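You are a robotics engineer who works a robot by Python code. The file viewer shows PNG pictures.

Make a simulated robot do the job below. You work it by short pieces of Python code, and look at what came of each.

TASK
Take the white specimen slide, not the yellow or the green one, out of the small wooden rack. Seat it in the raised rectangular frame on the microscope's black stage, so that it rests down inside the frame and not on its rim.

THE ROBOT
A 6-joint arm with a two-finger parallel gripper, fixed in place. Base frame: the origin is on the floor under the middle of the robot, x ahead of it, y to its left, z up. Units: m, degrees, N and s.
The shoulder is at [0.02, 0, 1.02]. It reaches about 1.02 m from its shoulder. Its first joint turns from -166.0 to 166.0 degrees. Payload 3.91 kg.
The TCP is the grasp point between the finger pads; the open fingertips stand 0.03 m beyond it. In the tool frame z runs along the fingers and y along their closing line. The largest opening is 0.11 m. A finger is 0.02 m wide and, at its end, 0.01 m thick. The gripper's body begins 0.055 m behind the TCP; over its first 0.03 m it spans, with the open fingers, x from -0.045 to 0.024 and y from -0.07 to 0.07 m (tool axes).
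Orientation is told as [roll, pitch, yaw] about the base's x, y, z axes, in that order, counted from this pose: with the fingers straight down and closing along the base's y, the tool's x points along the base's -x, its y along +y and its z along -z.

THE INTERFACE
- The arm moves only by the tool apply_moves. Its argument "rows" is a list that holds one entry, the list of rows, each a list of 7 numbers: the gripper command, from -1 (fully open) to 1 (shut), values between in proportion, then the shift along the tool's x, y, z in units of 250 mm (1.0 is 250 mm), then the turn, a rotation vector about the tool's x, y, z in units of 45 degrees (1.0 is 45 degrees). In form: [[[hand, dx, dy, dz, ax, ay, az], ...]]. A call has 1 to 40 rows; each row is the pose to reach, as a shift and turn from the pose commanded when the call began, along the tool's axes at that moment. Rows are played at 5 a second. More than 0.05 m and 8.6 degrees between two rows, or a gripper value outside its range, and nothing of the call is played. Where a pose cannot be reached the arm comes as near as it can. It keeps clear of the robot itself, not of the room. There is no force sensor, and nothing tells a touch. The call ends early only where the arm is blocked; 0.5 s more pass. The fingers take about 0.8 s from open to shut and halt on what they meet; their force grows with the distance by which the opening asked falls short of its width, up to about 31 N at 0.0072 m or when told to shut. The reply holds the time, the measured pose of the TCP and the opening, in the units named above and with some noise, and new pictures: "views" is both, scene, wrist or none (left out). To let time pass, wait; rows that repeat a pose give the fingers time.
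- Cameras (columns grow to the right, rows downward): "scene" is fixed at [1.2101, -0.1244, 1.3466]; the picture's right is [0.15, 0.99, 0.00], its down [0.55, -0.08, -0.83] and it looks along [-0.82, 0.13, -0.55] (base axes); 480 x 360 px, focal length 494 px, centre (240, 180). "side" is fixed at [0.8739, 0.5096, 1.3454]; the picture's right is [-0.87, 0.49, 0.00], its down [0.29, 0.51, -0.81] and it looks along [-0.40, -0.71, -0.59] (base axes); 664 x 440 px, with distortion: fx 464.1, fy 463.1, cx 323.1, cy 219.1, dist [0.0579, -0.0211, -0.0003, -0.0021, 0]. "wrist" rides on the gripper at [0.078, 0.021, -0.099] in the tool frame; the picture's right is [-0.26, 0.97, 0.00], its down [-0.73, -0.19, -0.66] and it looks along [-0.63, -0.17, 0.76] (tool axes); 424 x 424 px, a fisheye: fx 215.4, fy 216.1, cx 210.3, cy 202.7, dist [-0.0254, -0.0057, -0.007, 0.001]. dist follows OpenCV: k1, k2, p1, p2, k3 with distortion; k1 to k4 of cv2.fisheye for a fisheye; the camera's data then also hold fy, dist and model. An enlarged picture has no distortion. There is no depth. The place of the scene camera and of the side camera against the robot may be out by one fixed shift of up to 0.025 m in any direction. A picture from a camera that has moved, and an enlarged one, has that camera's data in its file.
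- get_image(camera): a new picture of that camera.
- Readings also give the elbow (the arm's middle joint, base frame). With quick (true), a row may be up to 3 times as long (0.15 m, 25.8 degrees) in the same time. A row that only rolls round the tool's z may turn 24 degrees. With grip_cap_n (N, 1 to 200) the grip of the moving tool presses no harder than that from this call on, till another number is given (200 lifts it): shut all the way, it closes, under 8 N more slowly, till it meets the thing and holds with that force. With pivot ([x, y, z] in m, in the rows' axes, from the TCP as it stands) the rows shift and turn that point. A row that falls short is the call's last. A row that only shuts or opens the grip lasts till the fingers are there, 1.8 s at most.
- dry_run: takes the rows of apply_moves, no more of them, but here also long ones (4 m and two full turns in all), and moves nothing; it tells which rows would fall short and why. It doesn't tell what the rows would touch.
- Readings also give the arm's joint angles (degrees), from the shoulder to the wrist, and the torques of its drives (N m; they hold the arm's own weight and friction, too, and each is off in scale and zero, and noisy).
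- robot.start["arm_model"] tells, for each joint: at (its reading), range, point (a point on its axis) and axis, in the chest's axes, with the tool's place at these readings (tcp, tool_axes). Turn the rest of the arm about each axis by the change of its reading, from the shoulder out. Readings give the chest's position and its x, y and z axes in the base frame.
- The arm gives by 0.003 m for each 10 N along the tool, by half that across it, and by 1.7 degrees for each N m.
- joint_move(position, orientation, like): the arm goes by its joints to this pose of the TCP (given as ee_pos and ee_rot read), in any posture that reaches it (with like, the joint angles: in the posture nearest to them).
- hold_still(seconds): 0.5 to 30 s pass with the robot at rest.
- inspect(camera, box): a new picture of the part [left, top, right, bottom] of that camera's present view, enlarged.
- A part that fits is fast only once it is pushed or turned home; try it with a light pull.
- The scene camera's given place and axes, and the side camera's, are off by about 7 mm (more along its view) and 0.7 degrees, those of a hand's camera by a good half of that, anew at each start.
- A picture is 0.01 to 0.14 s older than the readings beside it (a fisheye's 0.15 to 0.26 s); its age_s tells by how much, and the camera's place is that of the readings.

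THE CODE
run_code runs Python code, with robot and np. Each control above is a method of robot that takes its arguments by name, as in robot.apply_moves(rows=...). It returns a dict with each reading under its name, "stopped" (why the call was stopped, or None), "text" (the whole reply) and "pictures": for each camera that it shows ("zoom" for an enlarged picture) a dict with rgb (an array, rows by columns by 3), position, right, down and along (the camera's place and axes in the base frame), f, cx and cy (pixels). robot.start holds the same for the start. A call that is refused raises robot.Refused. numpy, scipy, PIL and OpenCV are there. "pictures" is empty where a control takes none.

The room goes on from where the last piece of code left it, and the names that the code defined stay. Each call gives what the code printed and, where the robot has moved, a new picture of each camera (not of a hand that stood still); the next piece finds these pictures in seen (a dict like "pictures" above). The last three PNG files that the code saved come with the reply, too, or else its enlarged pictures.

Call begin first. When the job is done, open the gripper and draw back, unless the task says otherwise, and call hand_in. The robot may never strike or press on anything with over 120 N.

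Request:
begin()

```text
The code runs in /workdir/runs/start0.
clock: 0.0
ee_pos: [0.3642, -0.2663, 1.0961]
ee_rot: [0.0, -0.1, 0.0]
width: 0.1101
joint angles: [37.7, 11.9, 0.0, 93.6, 0.0, 74.5, -37.7]
joint torques: [0.58, -13.24, -0.31, -9.44, -0.13, -0.01, -0.09]
elbow: [0.067, -0.0355, 1.4359]
chest position: [-0.001, 0.0006, 1.0198]
chest axes: [[1.0, 0.0, 0.0], [0.0, 1.0, 0.0], [0.0, 0.0, 1.0]]
at 0 s; pictures: scene, wrist, side
```

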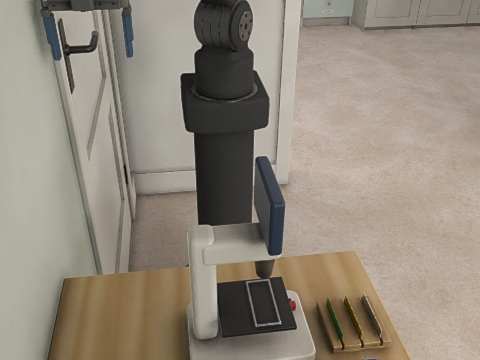

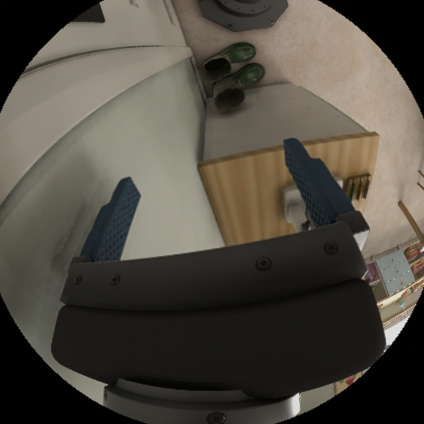

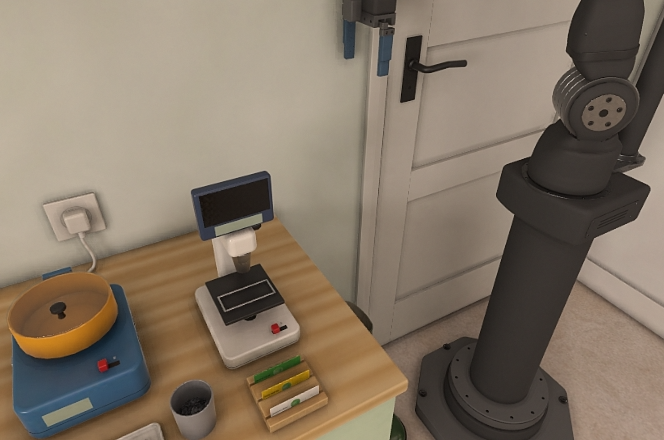

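```python
import json
for k,v in robot.start.items():
    if k!='pictures': print(k, v)
for k,v in robot.start['pictures'].items():
    print(k,{a:b for a,b in v.items() if a!='rgb'})
from PIL import Image
r1=robot.inspect(camera='side',box=[180,160,340,440])
r2=robot.inspect(camera='side',box=[230,340,340,440])
r3=robot.inspect(camera='scene',box=[180,210,400,360])
for r in (r1,r2,r3):
    print(r['pictures']['zoom']['rgb'].shape,{a:b for a,b in r['pictures']['zoom'].items() if a!='rgb'})
```

```text
stopped None
text clock: 0.0
ee_pos: [0.3642, -0.2663, 1.0961]
ee_rot: [0.0, -0.1, 0.0]
width: 0.1101
joint angles: [37.7, 11.9, 0.0, 93.6, 0.0, 74.5, -37.7]
joint torques: [0.58, -13.24, -0.31, -9.44, -0.13, -0.01, -0.09]
elbow: [0.067, -0.0355, 1.4359]
chest position: [-0.001, 0.0006, 1.0198]
chest axes: [[1.0, 0.0, 0.0], [0.0, 1.0, 0.0], [0.0, 0.0, 1.0]]
clock 0.0
ee_pos [0.3642, -0.2663, 1.0961]
ee_rot [0.0, -0.1, 0.0]
width 0.1101
joint angles [37.7, 11.9, 0.0, 93.6, 0.0, 74.5, -37.7]
joint torques [0.58, -13.24, -0.31, -9.44, -0.13, -0.01, -0.09]
elbow [0.067, -0.0355, 1.4359]
chest position [-0.001, 0.0006, 1.0198]
chest axes [[1.0, 0.0, 0.0], [0.0, 1.0, 0.0], [0.0, 0.0, 1.0]]
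arm_model {'at': [37.68, 11.86, 0.0, 93.63, -0.01, 74.5, -37.66], 'range': [[-164.0, 164.0], [-84.0, 118.0], [0.0, 0.0], [2.0, 152.0], [-164.0, 164.0], [-115.0, 115.0], [-172.0, 172.0]], 'point': [[0.02, 0.0, -0.17], [0.02, 0.0, 0.0], [0.0405, -0.0158, 0.1233], [0.0651, -0.0348, 0.4172], [0.1564, -0.1053, 0.3541], [0.3638, -0.2655, 0.2815], [0.3638, -0.2655, 0.2115]], 'axis': [[0.0, 0.0, -1.0], [0.6112, 0.7915, 0.0], [0.0, 0.0, 0.0], [0.6112, 0.7915, 0.0], [0.7627, -0.589, -0.267], [0.6112, 0.7915, -0.0001], [0.0001, -0.0002, -1.0]], 'slides': [False, False, False, False, False, False, False], 'tcp': [0.3639, -0.2656, 0.0765], 'tool_axes': [[-1.0, 0.0002, -0.0001], [0.0002, 1.0, -0.0002], [0.0001, -0.0002, -1.0]]}
scene {'position': array([ 1.2101, -0.1244,  1.3466]), 'right': array([0.1517, 0.9884, 0.    ]), 'down': array([ 0.5474, -0.084 , -0.8327]), 'along': array([-0.823 ,  0.1263, -0.5538]), 'f': 494.5, 'cx': 240.0, 'cy': 180.0, 'age_s': 0.117}
wrist {'position': array([ 0.2859, -0.2433,  1.1944]), 'right': array([2.579e-01, 9.661e-01, 2.000e-04]), 'down': array([ 0.7295, -0.1949,  0.6556]), 'along': array([ 0.6335, -0.1689, -0.7551]), 'f': 215.4, 'cx': 210.3, 'cy': 202.7, 'fy': 216.1, 'dist': array([-0.0254, -0.0057, -0.007 ,  0.001 ]), 'model': 'fisheye', 'age_s': 0.207}
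side {'position': array([0.8739, 0.5096, 1.3454]), 'right': array([-0.8716,  0.4902,  0.    ]), 'down': array([ 0.2882,  0.5124, -0.8089]), 'along': array([-0.3966, -0.7051, -0.5879]), 'f': 464.1, 'cx': 323.1, 'cy': 219.1, 'fy': 463.1, 'dist': array([ 0.0579, -0.0211, -0.0003, -0.0021,  0.    ]), 'model': 'radial', 'age_s': 0.119}
(441, 664, 3) {'position': array([0.8739, 0.5096, 1.3454]), 'right': array([-0.8716,  0.4902,  0.    ]), 'down': array([ 0.2882,  0.5124, -0.8089]), 'along': array([-0.3966, -0.7051, -0.5879]), 'f': 735.2, 'cx': 430.9, 'cy': 93.7, 'age_s': 0.119}
(441, 664, 3) {'position': array([0.8739, 0.5096, 1.3454]), 'right': array([-0.8716,  0.4902,  0.    ]), 'down': array([ 0.2882,  0.5124, -0.8089]), 'along': array([-0.3966, -0.7051, -0.5879]), 'f': 2074.4, 'cx': 500.4, 'cy': -538.1, 'age_s': 0.119}
(360, 480, 3) {'position': array([ 1.2101, -0.1244,  1.3466]), 'right': array([0.1517, 0.9884, 0.    ]), 'down': array([ 0.5474, -0.084 , -0.8327]), 'along': array([-0.823 ,  0.1263, -0.5538]), 'f': 1079.0, 'cx': 130.9, 'cy': -32.7, 'age_s': 0.117}
at 0 s; pictures: 002_zoom.png, 003_zoom.png, 004_zoom.png
```

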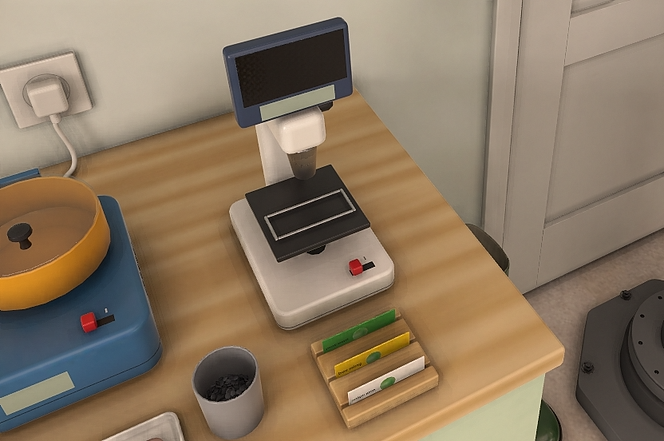

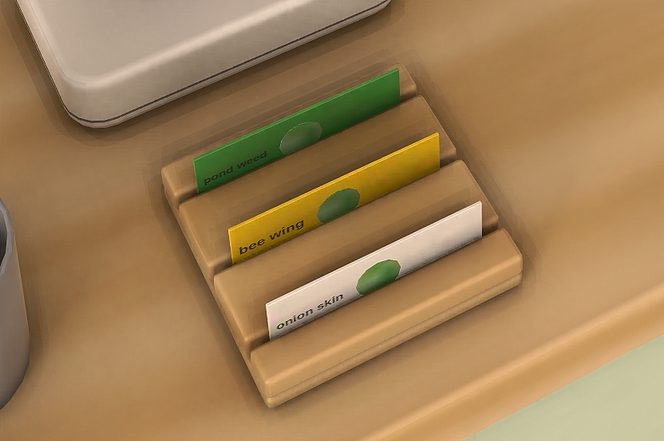

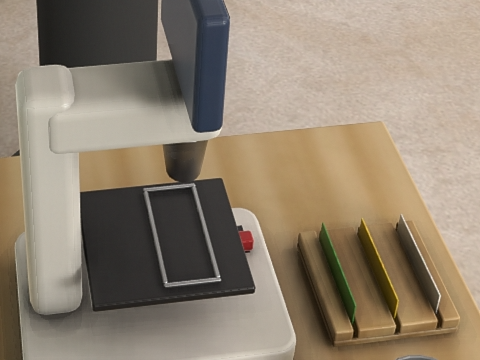

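```python
import cv2
from scipy.spatial.transform import Rotation as Rot
Z={}
def zoom(name,cam,box):
    r=robot.inspect(camera=cam,box=box); p=r['pictures']['zoom']; Z[name]=p
    return p
def save(p,name,s=2):
    im=Image.fromarray(p['rgb']); im=im.resize((im.width*s,im.height*s),Image.BICUBIC); im.save(name)
zoom('side_rack','side',[232,350,342,423])
zoom('side_stage','side',[190,255,300,328])
zoom('scene_rack','scene',[310,290,400,357])
zoom('scene_stage','scene',[215,265,305,332])
save(Z['side_stage'],'a.png');save(Z['scene_rack'],'b.png');save(Z['scene_stage'],'c.png')
```

```text
at 0 s; pictures: a.png, b.png, c.png
```

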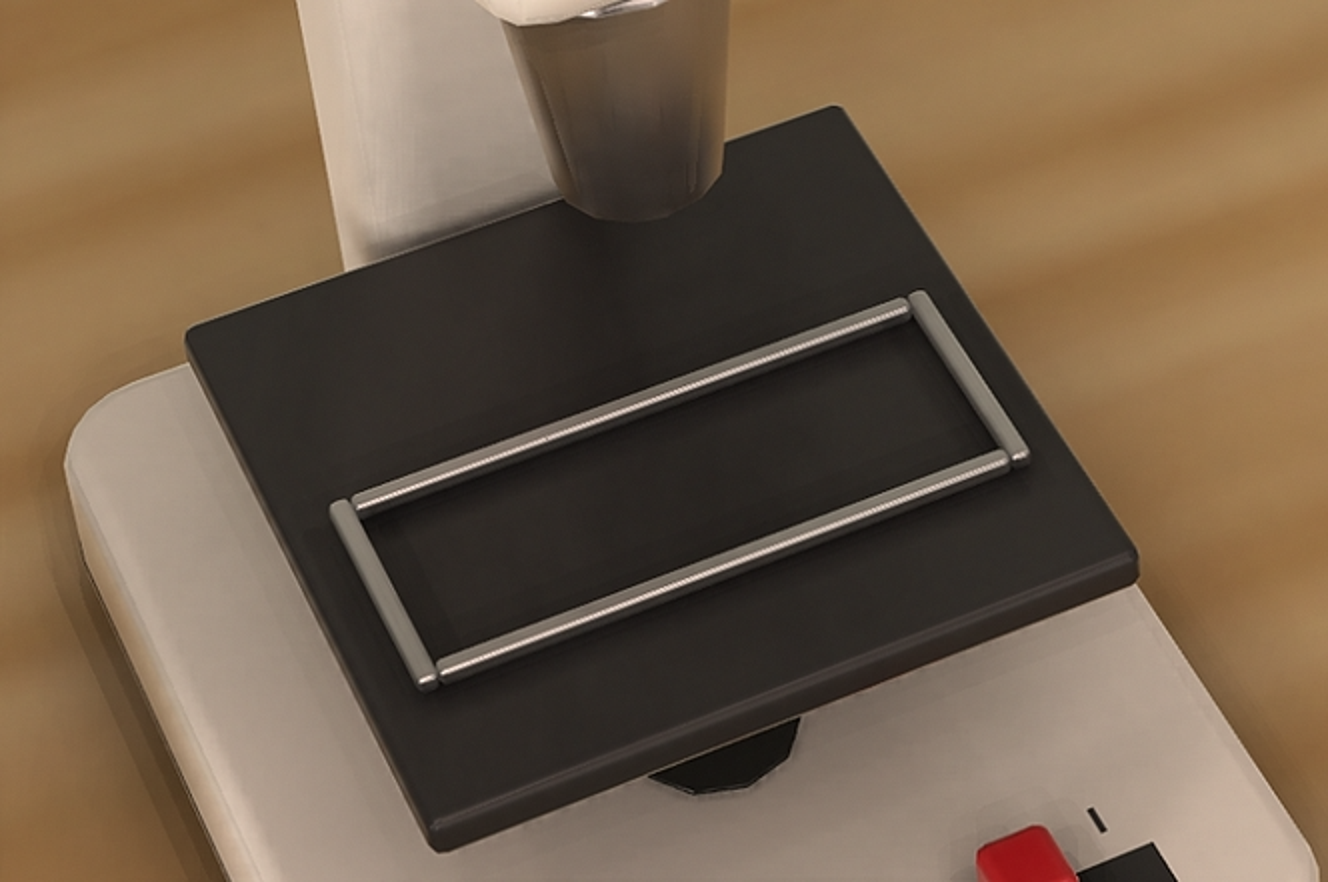

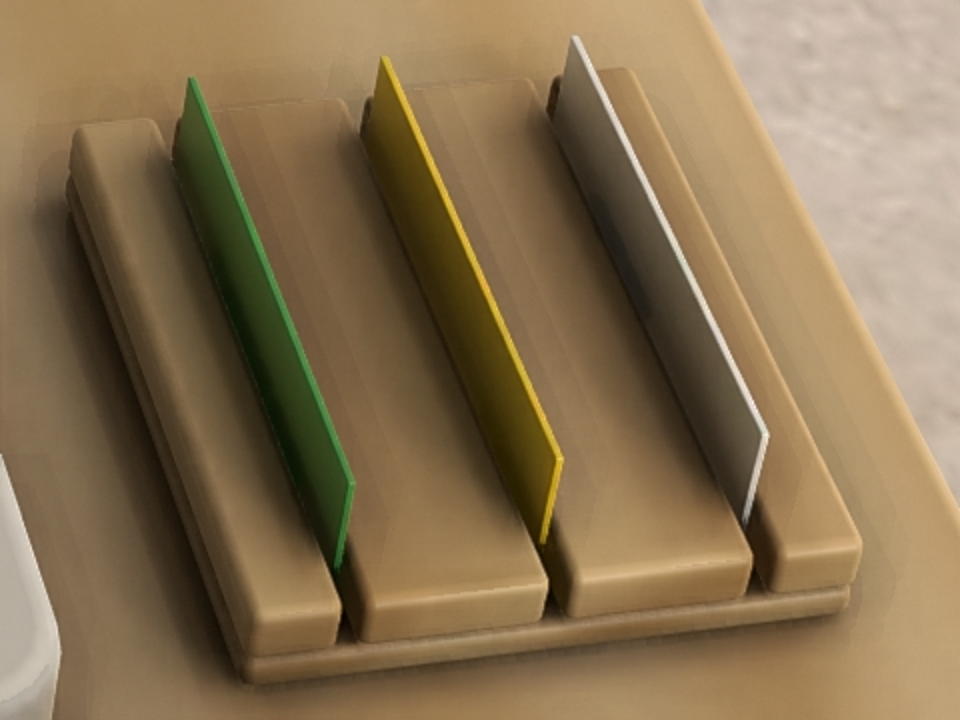

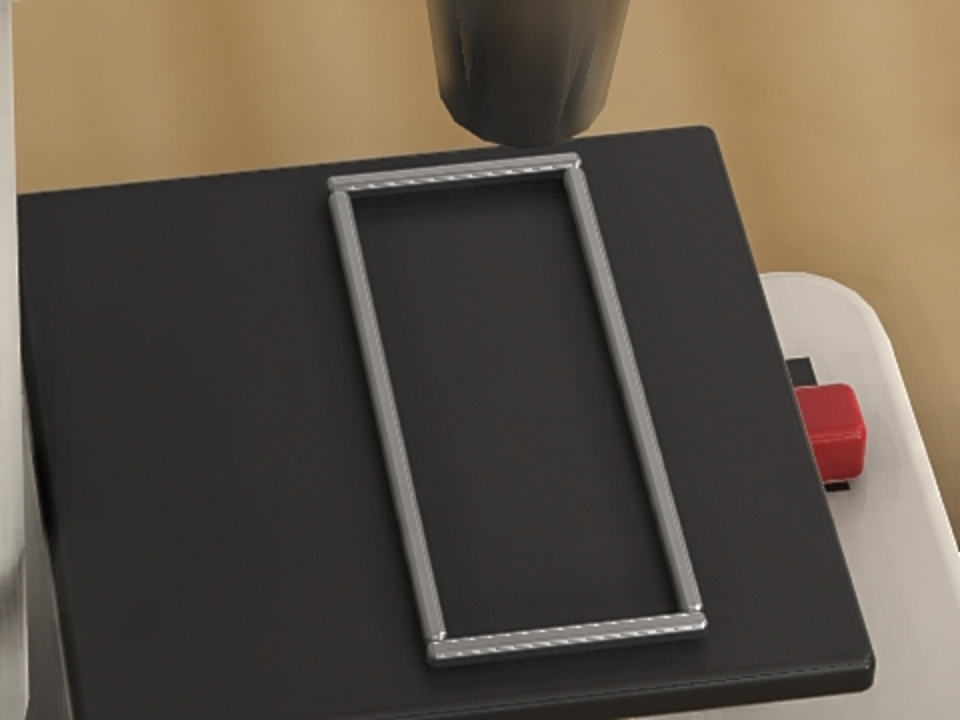

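```python
def ray(p,u,v):
    fy=p.get('fy',p['f'])
    x=(u-p['cx'])/p['f']; y=(v-p['cy'])/fy
    if p.get('model')=='fisheye':
        x,y=cv2.fisheye.undistortPoints(np.array([[[x,y]]],float),np.eye(3),np.array(p['dist'],float))[0,0]
    elif p.get('model')=='radial':
        x,y=cv2.undistortPoints(np.array([[[x,y]]],float),np.eye(3),np.array(p['dist'],float))[0,0]
    d=x*p['right']+y*p['down']+p['along']
    return np.array(p['position']),d/np.linalg.norm(d)
def tri(rays):
    A=np.zeros((3,3));b=np.zeros(3)
    for o,d in rays:
        M=np.eye(3)-np.outer(d,d);A+=M;b+=M@o
    X=np.linalg.solve(A,b)
    return X,[np.linalg.norm(np.cross(X-o,d)) for o,d in rays]
def proj(p,X):
    X=np.atleast_2d(X)-p['position']
    c=np.stack([X@p['right'],X@p['down'],X@p['along']],1)
    fy=p.get('fy',p['f'])
    if p.get('model')=='fisheye':
        r=np.hypot(c[:,0],c[:,1]);th=np.arctan2(r,c[:,2]);k=p['dist']
        td=th*(1+k[0]*th**2+k[1]*th**4+k[2]*th**6+k[3]*th**8)
        xy=c[:,:2]*(td/np.maximum(r,1e-12))[:,None]
    elif p.get('model')=='radial':
        xy=cv2.projectPoints(c,np.zeros(3),np.zeros(3),np.eye(3),np.array(p['dist'],float))[0][:,0]
    else: xy=c[:,:2]/c[:,2:]
    return np.stack([xy[:,0]*p['f']+p['cx'],xy[:,1]*fy+p['cy']],1)
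np.set_printoptions(precision=4,suppress=True)
def T2(n1,a,n2,b,s=2):
    return tri([ray(Z[n1],a[0]/s,a[1]/s),ray(Z[n2],b[0]/s,b[1]/s)])
P={}
for n,a,b in [('f+x-y',(339,505),(433,648)),('f+x+y',(427,679),(700,618)),('f-x+y',(1020,453),(573,158)),('f-x-y',(918,296),(335,182)),
  ('st+x+y',(432,826),(872,655)),('st-x+y',(1136,553),(711,127)),('lens',(640,180),(525,105))]:
    P[n]=T2('side_stage',a,'scene_stage',b); print(n,P[n])
save(Z['side_rack'],'a.png')
zoom('side_head','side',[170,165,300,285]);zoom('scene_head','scene',[170,150,320,290])
save(Z['side_head'],'b.png');save(Z['scene_head'],'c.png')
```

```text
f+x-y (array([ 0.7617, -0.0348,  0.8042]), [np.float64(0.0018270325002367126), np.float64(0.0018270325002365793)])
f+x+y (array([0.762 , 0.0003, 0.804 ]), [np.float64(0.001797542516804227), np.float64(0.001797542516804474)])
f-x+y (array([0.6783, 0.0007, 0.8039]), [np.float64(0.0017720494088363965), np.float64(0.0017720494088365151)])
f-x-y (array([ 0.6781, -0.0338,  0.8043]), [np.float64(0.0018138154937148792), np.float64(0.0018138154937148746)])
st+x+y (array([0.7693, 0.0217, 0.8014]), [np.float64(0.0016598195576649523), np.float64(0.0016598195576650304)])
st-x+y (array([0.6716, 0.0223, 0.8007]), [np.float64(0.0020478833450336535), np.float64(0.0020478833450336123)])
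lens (array([ 0.7205, -0.0163,  0.8583]), [np.float64(0.0021535480749727727), np.float64(0.0021535480749726972)])
at 0 s; pictures: a.png, b.png, c.png
```

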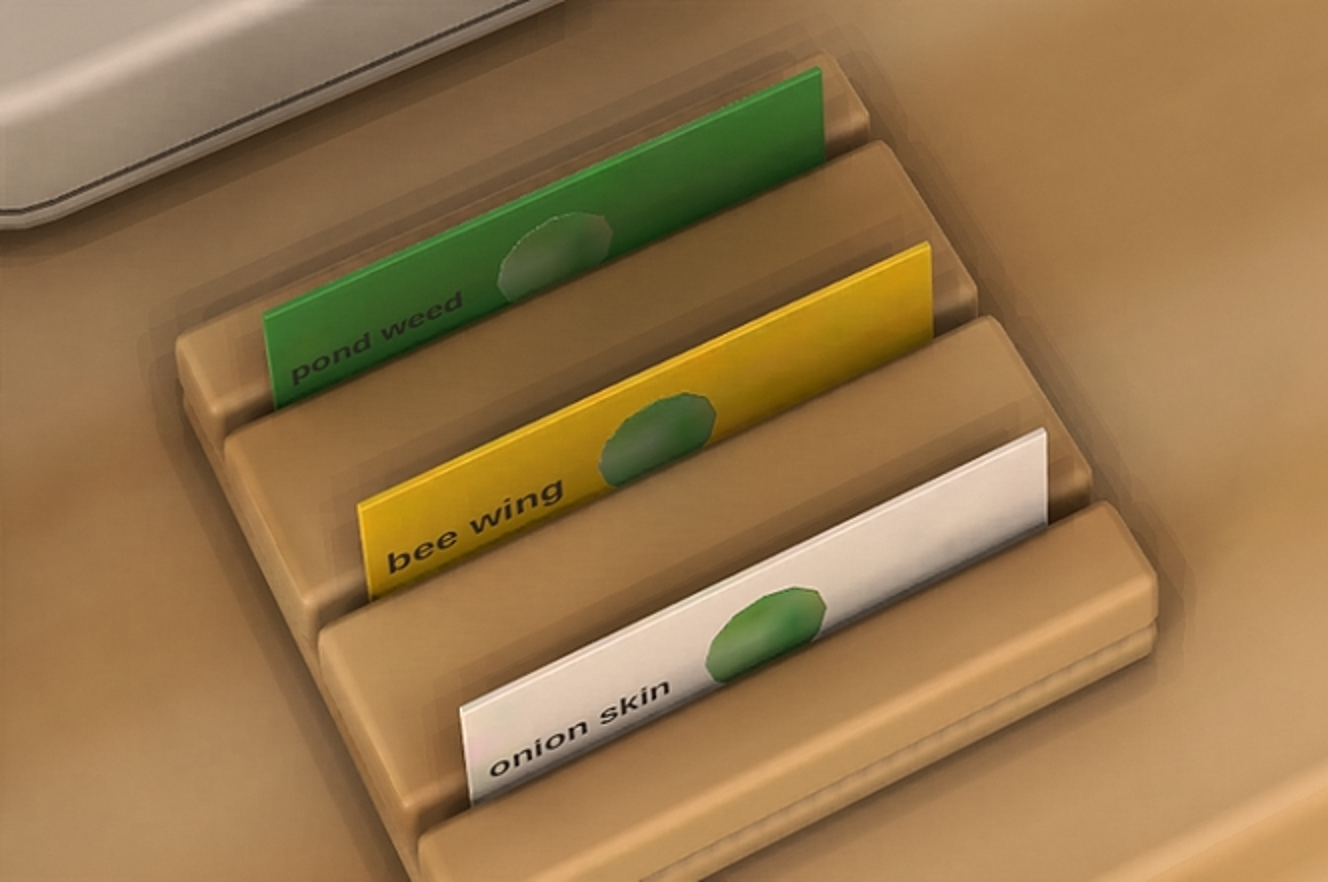

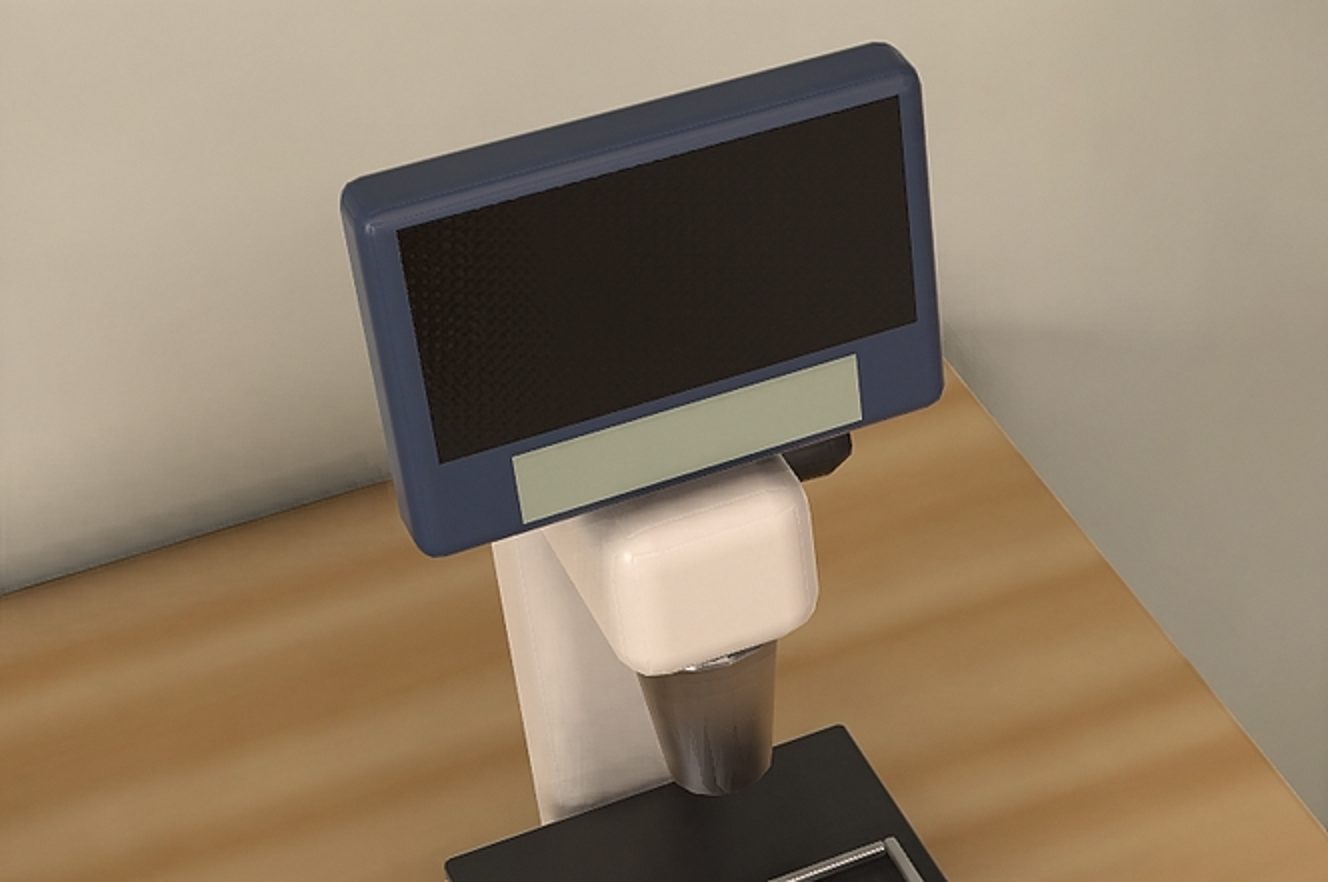

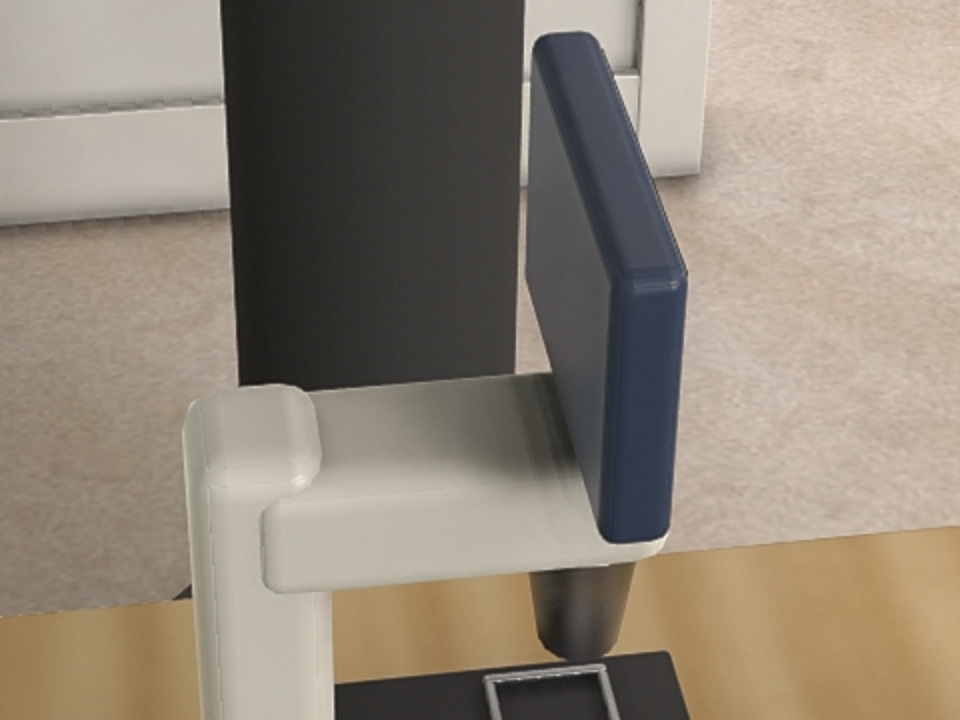

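```python
for n,a,b in [('w+x',(461,707),(766,434)),('w-x',(1045,429),(575,37)),('y+x',(359,504),(560,460)),('y-x',(929,242),(384,57)),('g+x',(264,313),(352,484)),('g-x',(821,68),(192,78)),
  ('rack-x+y',(1155,575),(632,70)),('rack+x-y',(180,343),(252,612)),('rack w+x-',(408,803),(748,553))]:
    P[n]=T2('side_rack',a,'scene_rack',b); print(n,P[n])
for n,a,b in [('scr top +x+y',(368,220),(684,278)),('scr top -x+y',(915,72),(597,37)),('scr bot +x+y',(432,553),(668,538))]:
    P[n]=T2('side_head',a,'scene_head',b); print(n,P[n])
```

```text
w+x (array([0.7594, 0.1559, 0.7566]), [np.float64(0.002284012736497781), np.float64(0.002284012736497596)])
w-x (array([0.6839, 0.1566, 0.756 ]), [np.float64(0.0023256904837498462), np.float64(0.00232569048374999)])
y+x (array([0.7592, 0.1262, 0.7564]), [np.float64(0.0023255950939527494), np.float64(0.002325595093952833)])
y-x (array([0.6836, 0.1268, 0.7562]), [np.float64(0.002263657390189733), np.float64(0.0022636573901895886)])
g+x (array([0.7588, 0.0965, 0.7565]), [np.float64(0.002294710202840597), np.float64(0.0022947102028405)])
g-x (array([0.6833, 0.0972, 0.7561]), [np.float64(0.0022080947125358084), np.float64(0.00220809471253594)])
rack-x+y (array([0.6769, 0.1707, 0.7394]), [np.float64(0.0025260920111888035), np.float64(0.002526092011188741)])
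rack+x-y (array([0.7653, 0.0825, 0.7392]), [np.float64(0.0014299793922961112), np.float64(0.0014299793922960392)])
rack w+x- (array([0.7661, 0.1536, 0.7396]), [np.float64(0.0019906009300855584), np.float64(0.0019906009300856477)])
scr top +x+y (array([ 0.7729, -0.0075,  1.0175]), [np.float64(0.0024640197161586368), np.float64(0.002464019716158611)])
scr top -x+y (array([ 0.6689, -0.0059,  1.0177]), [np.float64(0.0029114727126435913), np.float64(0.0029114727126434573)])
scr bot +x+y (array([ 0.7732, -0.0078,  0.9423]), [np.float64(0.002843368675270155), np.float64(0.0028433686752704045)])
at 0 s; pictures: none, as the robot has not moved
```

```python
R0=np.diag([-1.,1,-1])
def rpy2R(r): return Rot.from_euler('xyz',r,degrees=True).as_matrix()@R0
def R2rpy(R): return Rot.from_matrix(R@R0.T).as_euler('xyz',degrees=True)
def Rx(a): return Rot.from_euler('x',a,degrees=True).as_matrix()
def Ry(a): return Rot.from_euler('y',a,degrees=True).as_matrix()
def Rz(a): return Rot.from_euler('z',a,degrees=True).as_matrix()
S={'p':np.array([0.3640,-0.2660,1.0963]),'R':rpy2R([0,0,0]),'g':-1.0}
def mkrow(p,R,g):
    d=S['R'].T@(p-S['p'])/0.25
    a=Rot.from_matrix(S['R'].T@R).as_rotvec(degrees=True)/45
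    return [float(g)]+[float(x) for x in d]+[float(x) for x in a]
def path(p,R,step=0.03,astep=6,smooth=True):
    rv=Rot.from_matrix(S['R'].T@R).as_rotvec()
    k=1.5 if smooth else 1
    n=int(max(1,np.ceil(k*np.linalg.norm(p-S['p'])/step),np.ceil(k*np.degrees(np.linalg.norm(rv))/astep)))
    out=[]
    for i in range(1,n+1):
        t=i/n
        if smooth: t=t*t*(3-2*t)
        out.append((S['p']+t*(p-S['p']),S['R']@Rot.from_rotvec(rv*t).as_matrix()))
    return out
def rep(r):
    Rm=rpy2R(r['ee_rot'])
    print('t',r['clock'],'pos',r['ee_pos'],'rot',r['ee_rot'],'w',r['width'],'stopped',r['stopped'],'| err mm',np.round((np.array(r['ee_pos'])-S['p'])*1000,1),'deg',np.round(Rot.from_matrix(Rm@S['R'].T).as_rotvec(degrees=True),2))
    print('   q',r['joint angles'],'tau',r['joint torques'])
def play(poses,g=None,hold=2,verbose=True,**kw):
    if g is not None: S['g']=g
    poses=list(poses)+[poses[-1]]*hold
    while poses:
        ch,poses=poses[:40],poses[40:]
        r=robot.apply_moves(rows=[[mkrow(p,R,S['g']) for p,R in ch]],**kw)
        S['p'],S['R']=ch[-1][0].copy(),ch[-1][1].copy()
        if r['stopped']:
            print(r['text']); raise RuntimeError('stopped')
    if verbose: rep(r)
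    return r
def goto(p=None,R=None,g=None,step=0.03,astep=6,**kw):
    p=S['p'] if p is None else np.array(p,float); R=S['R'] if R is None else R
    return play(path(p,R,step,astep),g,**kw)
def dry(poses):
    return robot.dry_run(rows=[[mkrow(np.array(p),R,S['g']) for p,R in poses]])['text']
def Rpick(b): return Rx(-b)@rpy2R([0,0,-90])
def Rplace(e): return Rx(-(90-e))@rpy2R([0,0,90])
print(Rpick(20),Rplace(40))
print(dry([([0.5,0.2,1.1],Rpick(0)),([0.72,0.22,0.95],Rpick(20)),([0.72,0.165,0.77],Rpick(20)),([0.72,0.22,0.95],Rpick(0)),([0.72,0.22,0.95],rpy2R([0,0,0])),([0.72,0.22,0.95],Rplace(90)),([0.72,0.12,0.9],Rplace(40)),([0.72,0.01,0.83],Rplace(40))]))
zoom('f0','side',[325,0,415,85]);zoom('f1','scene',[35,0,145,70])
save(Z['f0'],'a.png');save(Z['f1'],'b.png')
```

```text
[[-0.      1.      0.    ]
 [ 0.9397  0.     -0.342 ]
 [-0.342  -0.     -0.9397]] [[-0.     -1.      0.    ]
 [-0.6428  0.     -0.766 ]
 [ 0.766  -0.     -0.6428]]
every row is in reach
at 0 s; pictures: scene, wrist, side, a.png, b.png
```

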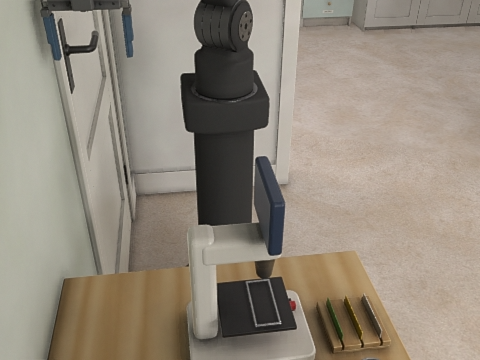

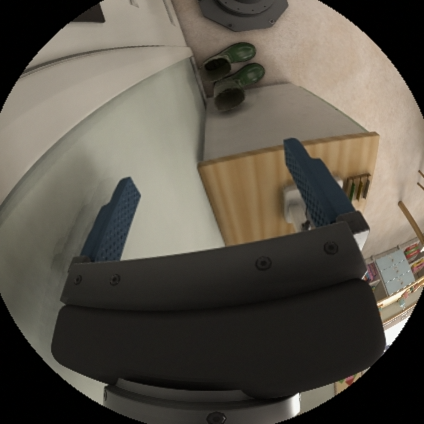

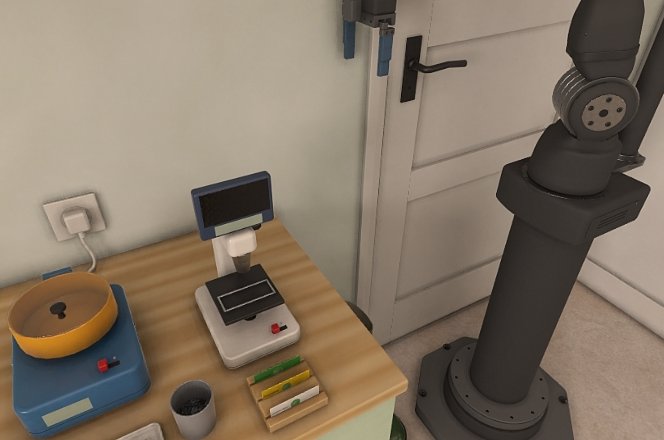

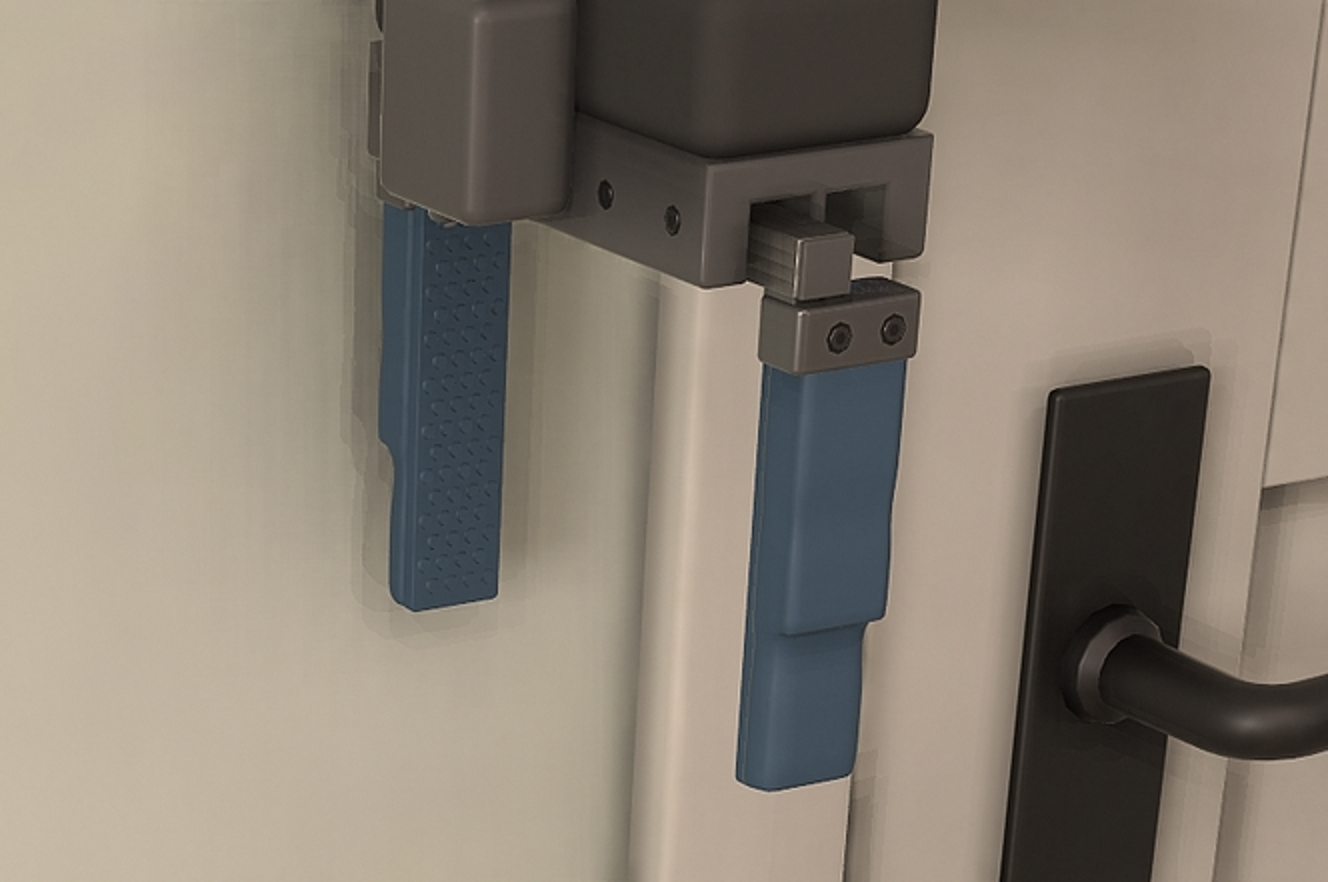

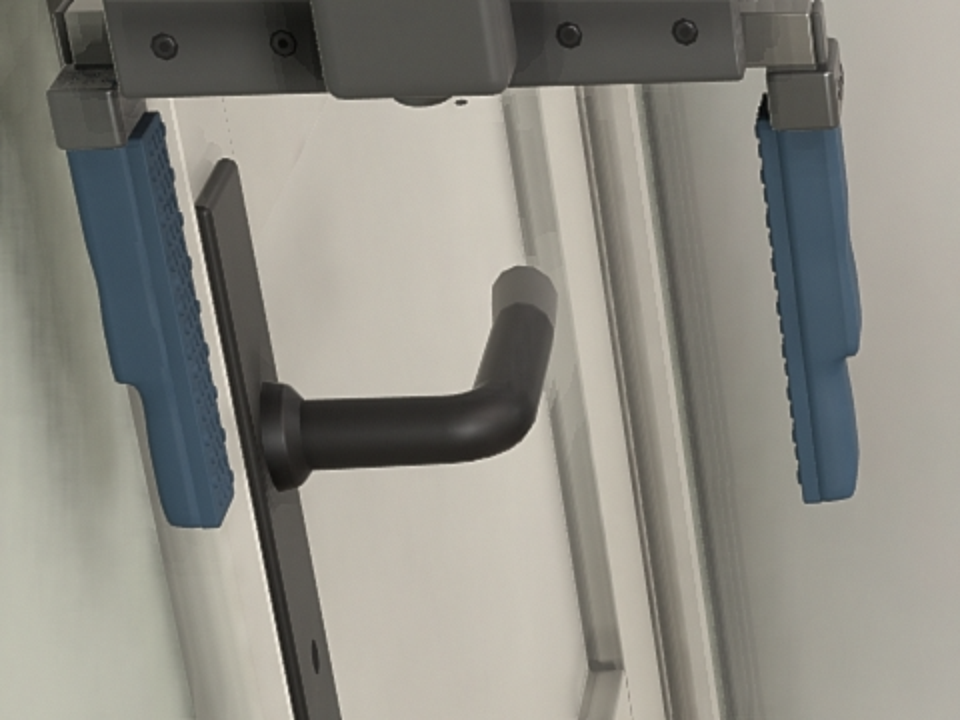

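```python
CAM={k:dict(robot.start['pictures'][k]) for k in ('scene','side')}
OBS={}
OBS['start']={'p':np.array([0.3642,-0.2663,1.0961]),'R':rpy2R([0,-0.05,0]),'w':0.1101,'side':Z['f0'],'scene':Z['f1']}
def meas(n=4):
    ps=[];rs=[];ws=[]
    for i in range(n):
        r=robot.hold_still(seconds=0.5); ps.append(r['ee_pos']);rs.append(rpy2R(r['ee_rot']));ws.append(r['width'])
    return np.mean(ps,0),Rot.from_matrix(np.array(rs)).mean().as_matrix(),np.mean(ws)
def zoomat(cam,X,half=None):
    W,H={'scene':(480,360),'side':(664,440)}[cam]
    u,v=proj(robot.start['pictures'][cam],X)[0]
    hw=half or W/12; hh=hw*H/W
    u=np.clip(u,hw,W-hw);v=np.clip(v,hh,H-hh)
    return robot.inspect(camera=cam,box=[int(u-hw),int(v-hh),int(u+hw),int(v+hh)])['pictures']['zoom']
def observe(name,hs=55,hc=55):
    p,R,w=meas()
    tip=p+R[:,2]*0.015
    OBS[name]={'p':p,'R':R,'w':w,'side':zoomat('side',tip,hs),'scene':zoomat('scene',tip,hc),'wrist':robot.get_image(camera='wrist')['pictures']['wrist']}
    print(name,p,R2rpy(R),w)
    return OBS[name]
goto([0.45,0.05,1.12],rpy2R([0,0,-30]))
goto([0.62,0.22,1.05],Rpick(0))
goto([0.72,0.17,0.90],Rpick(0))
o=observe('A',70,60);save(o['side'],'a.png');save(o['scene'],'b.png');save(o['wrist'],'c.png')
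```

```text
t 4.0 pos [0.4493, 0.0506, 1.1205] rot [-0.2, 0.1, -30.0] w 0.1101 stopped None | err mm [-0.7  0.6  0.5] deg [-0.12  0.19  0.  ]
   q [-6.8, 10.7, 0.0, 91.4, -0.1, 78.1, 36.8] tau [1.28, -13.53, 0.22, -9.56, 0.0, -0.06, -0.04]
t 7.6 pos [0.6203, 0.2207, 1.049] rot [0.0, -0.1, -89.8] w 0.1101 stopped None | err mm [ 0.3  0.7 -1. ] deg [-0.1 -0.   0.2]
   q [-20.2, 40.9, 0.0, 59.7, 0.0, 79.6, 110.1] tau [0.87, -25.68, -0.17, -9.47, -0.06, -0.14, -0.1]
t 10.1 pos [0.7205, 0.1703, 0.9005] rot [0.0, -0.1, -89.8] w 0.1101 stopped None | err mm [0.5 0.3 0.5] deg [-0.1 -0.   0.2]
   q [-13.7, 60.1, 0.0, 47.5, 0.0, 72.5, 103.5] tau [0.75, -31.13, -0.17, -9.25, -0.13, -0.14, -0.03]
A [0.7204 0.1704 0.9006] [ -0.   -0.1 -89.8] 0.1101
at 12 s; pictures: scene, wrist, side, a.png, b.png, c.png
```

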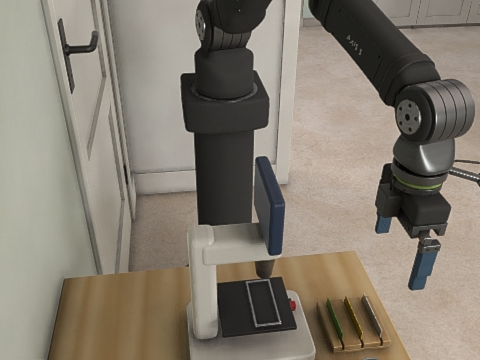

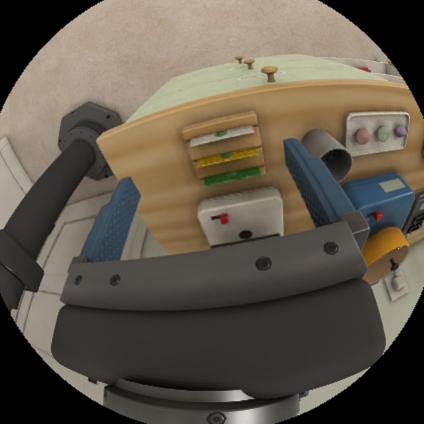

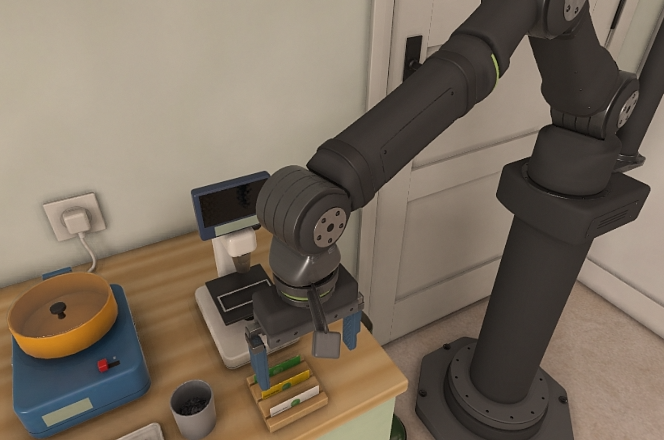

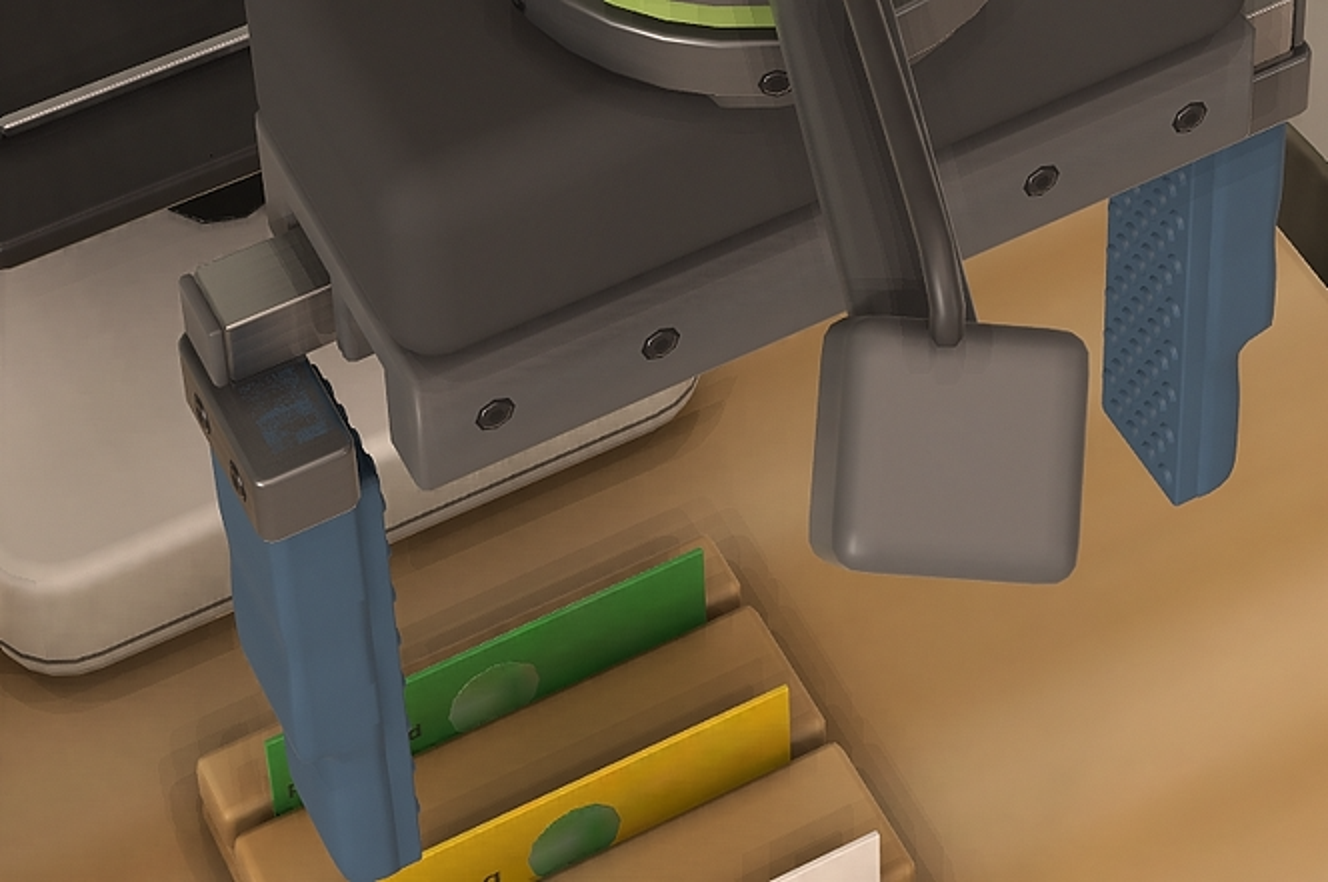

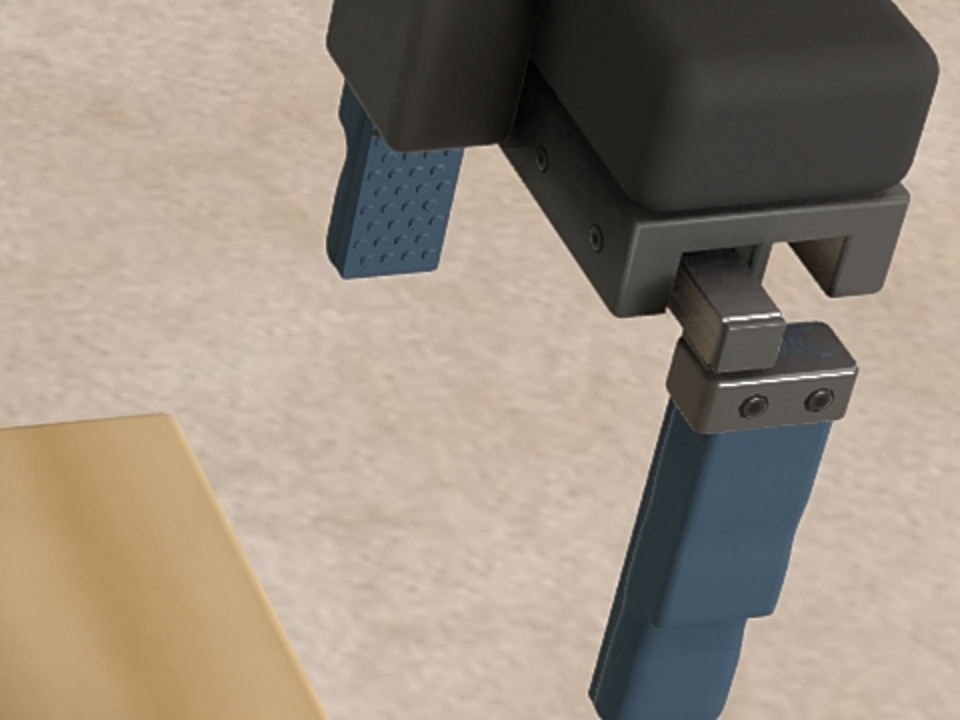

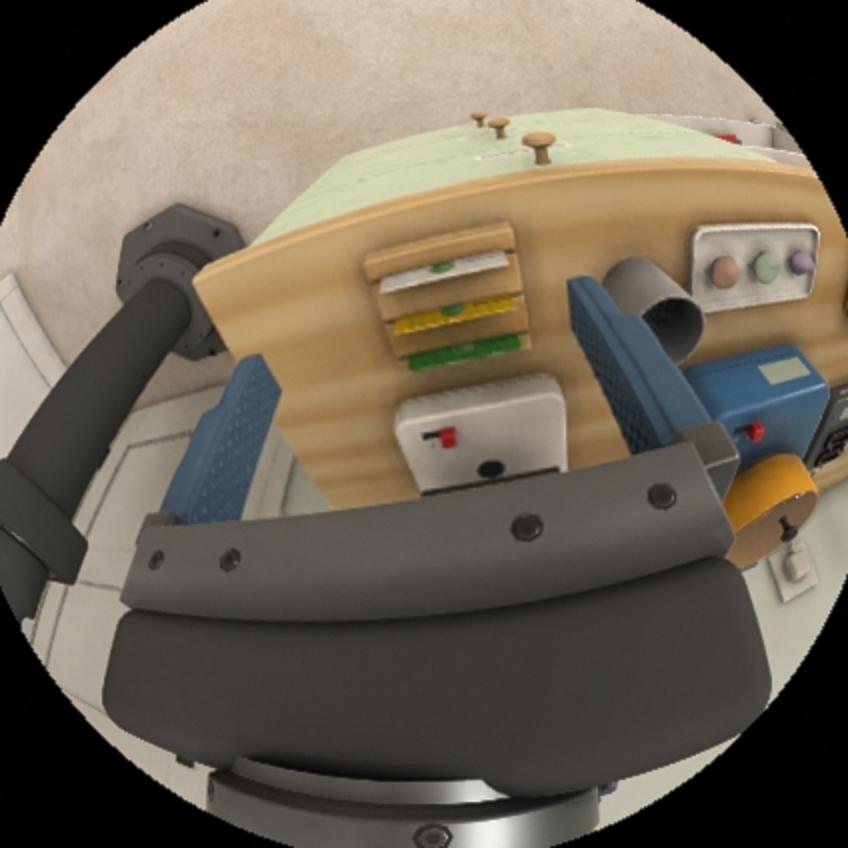

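```python
def chk(name,tp,a,b):
    o=OBS[name]; X,e=tri([ray(o['side'],a[0]/2,a[1]/2),ray(o['scene'],b[0]/2,b[1]/2)])
    Xt=o['p']+o['R']@np.array(tp); print(name,tp,'tri-true mm',(X-Xt)*1000,np.array(e)*1000)
chk('A',(-.01,-.055,.03),(1103,412),(343,278))
chk('A',(.01,-.055,.03),(1177,505),(438,270))
chk('start',(-.01,-.055,.03),(414,611),(220,527))
chk('start',(.01,-.055,.03),(497,597),(234,497))
goto([0.72,0.175,0.835],Rpick(20))
o=observe('B',70,60);save(o['side'],'a.png');save(o['scene'],'b.png');save(o['wrist'],'c.png')
```

```text
A (-0.01, -0.055, 0.03) tri-true mm [ -8.57    13.4128 -15.4169] [2.122 2.122]
A (0.01, -0.055, 0.03) tri-true mm [ -8.4257  12.3407 -15.1347] [2.6401 2.6401]
start (-0.01, -0.055, 0.03) tri-true mm [-11.2221  18.6296 -15.116 ] [0.2184 0.2184]
start (0.01, -0.055, 0.03) tri-true mm [-10.3313  18.4188 -15.578 ] [0.0226 0.0226]
t 13.6 pos [0.7196, 0.1751, 0.8349] rot [0.2, -20.0, -90.0] w 0.1101 stopped None | err mm [-0.4  0.1 -0.1] deg [ 0.   -0.19  0.07]
   q [-19.3, 68.4, 0.0, 43.1, -19.5, 76.0, 115.3] tau [0.45, -32.52, -0.09, -8.89, -0.41, 0.05, -0.1]
B [0.7196 0.1752 0.8351] [  0.2 -20.  -90. ] 0.1101
at 16 s; pictures: scene, wrist, side, a.png, b.png, c.png
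```

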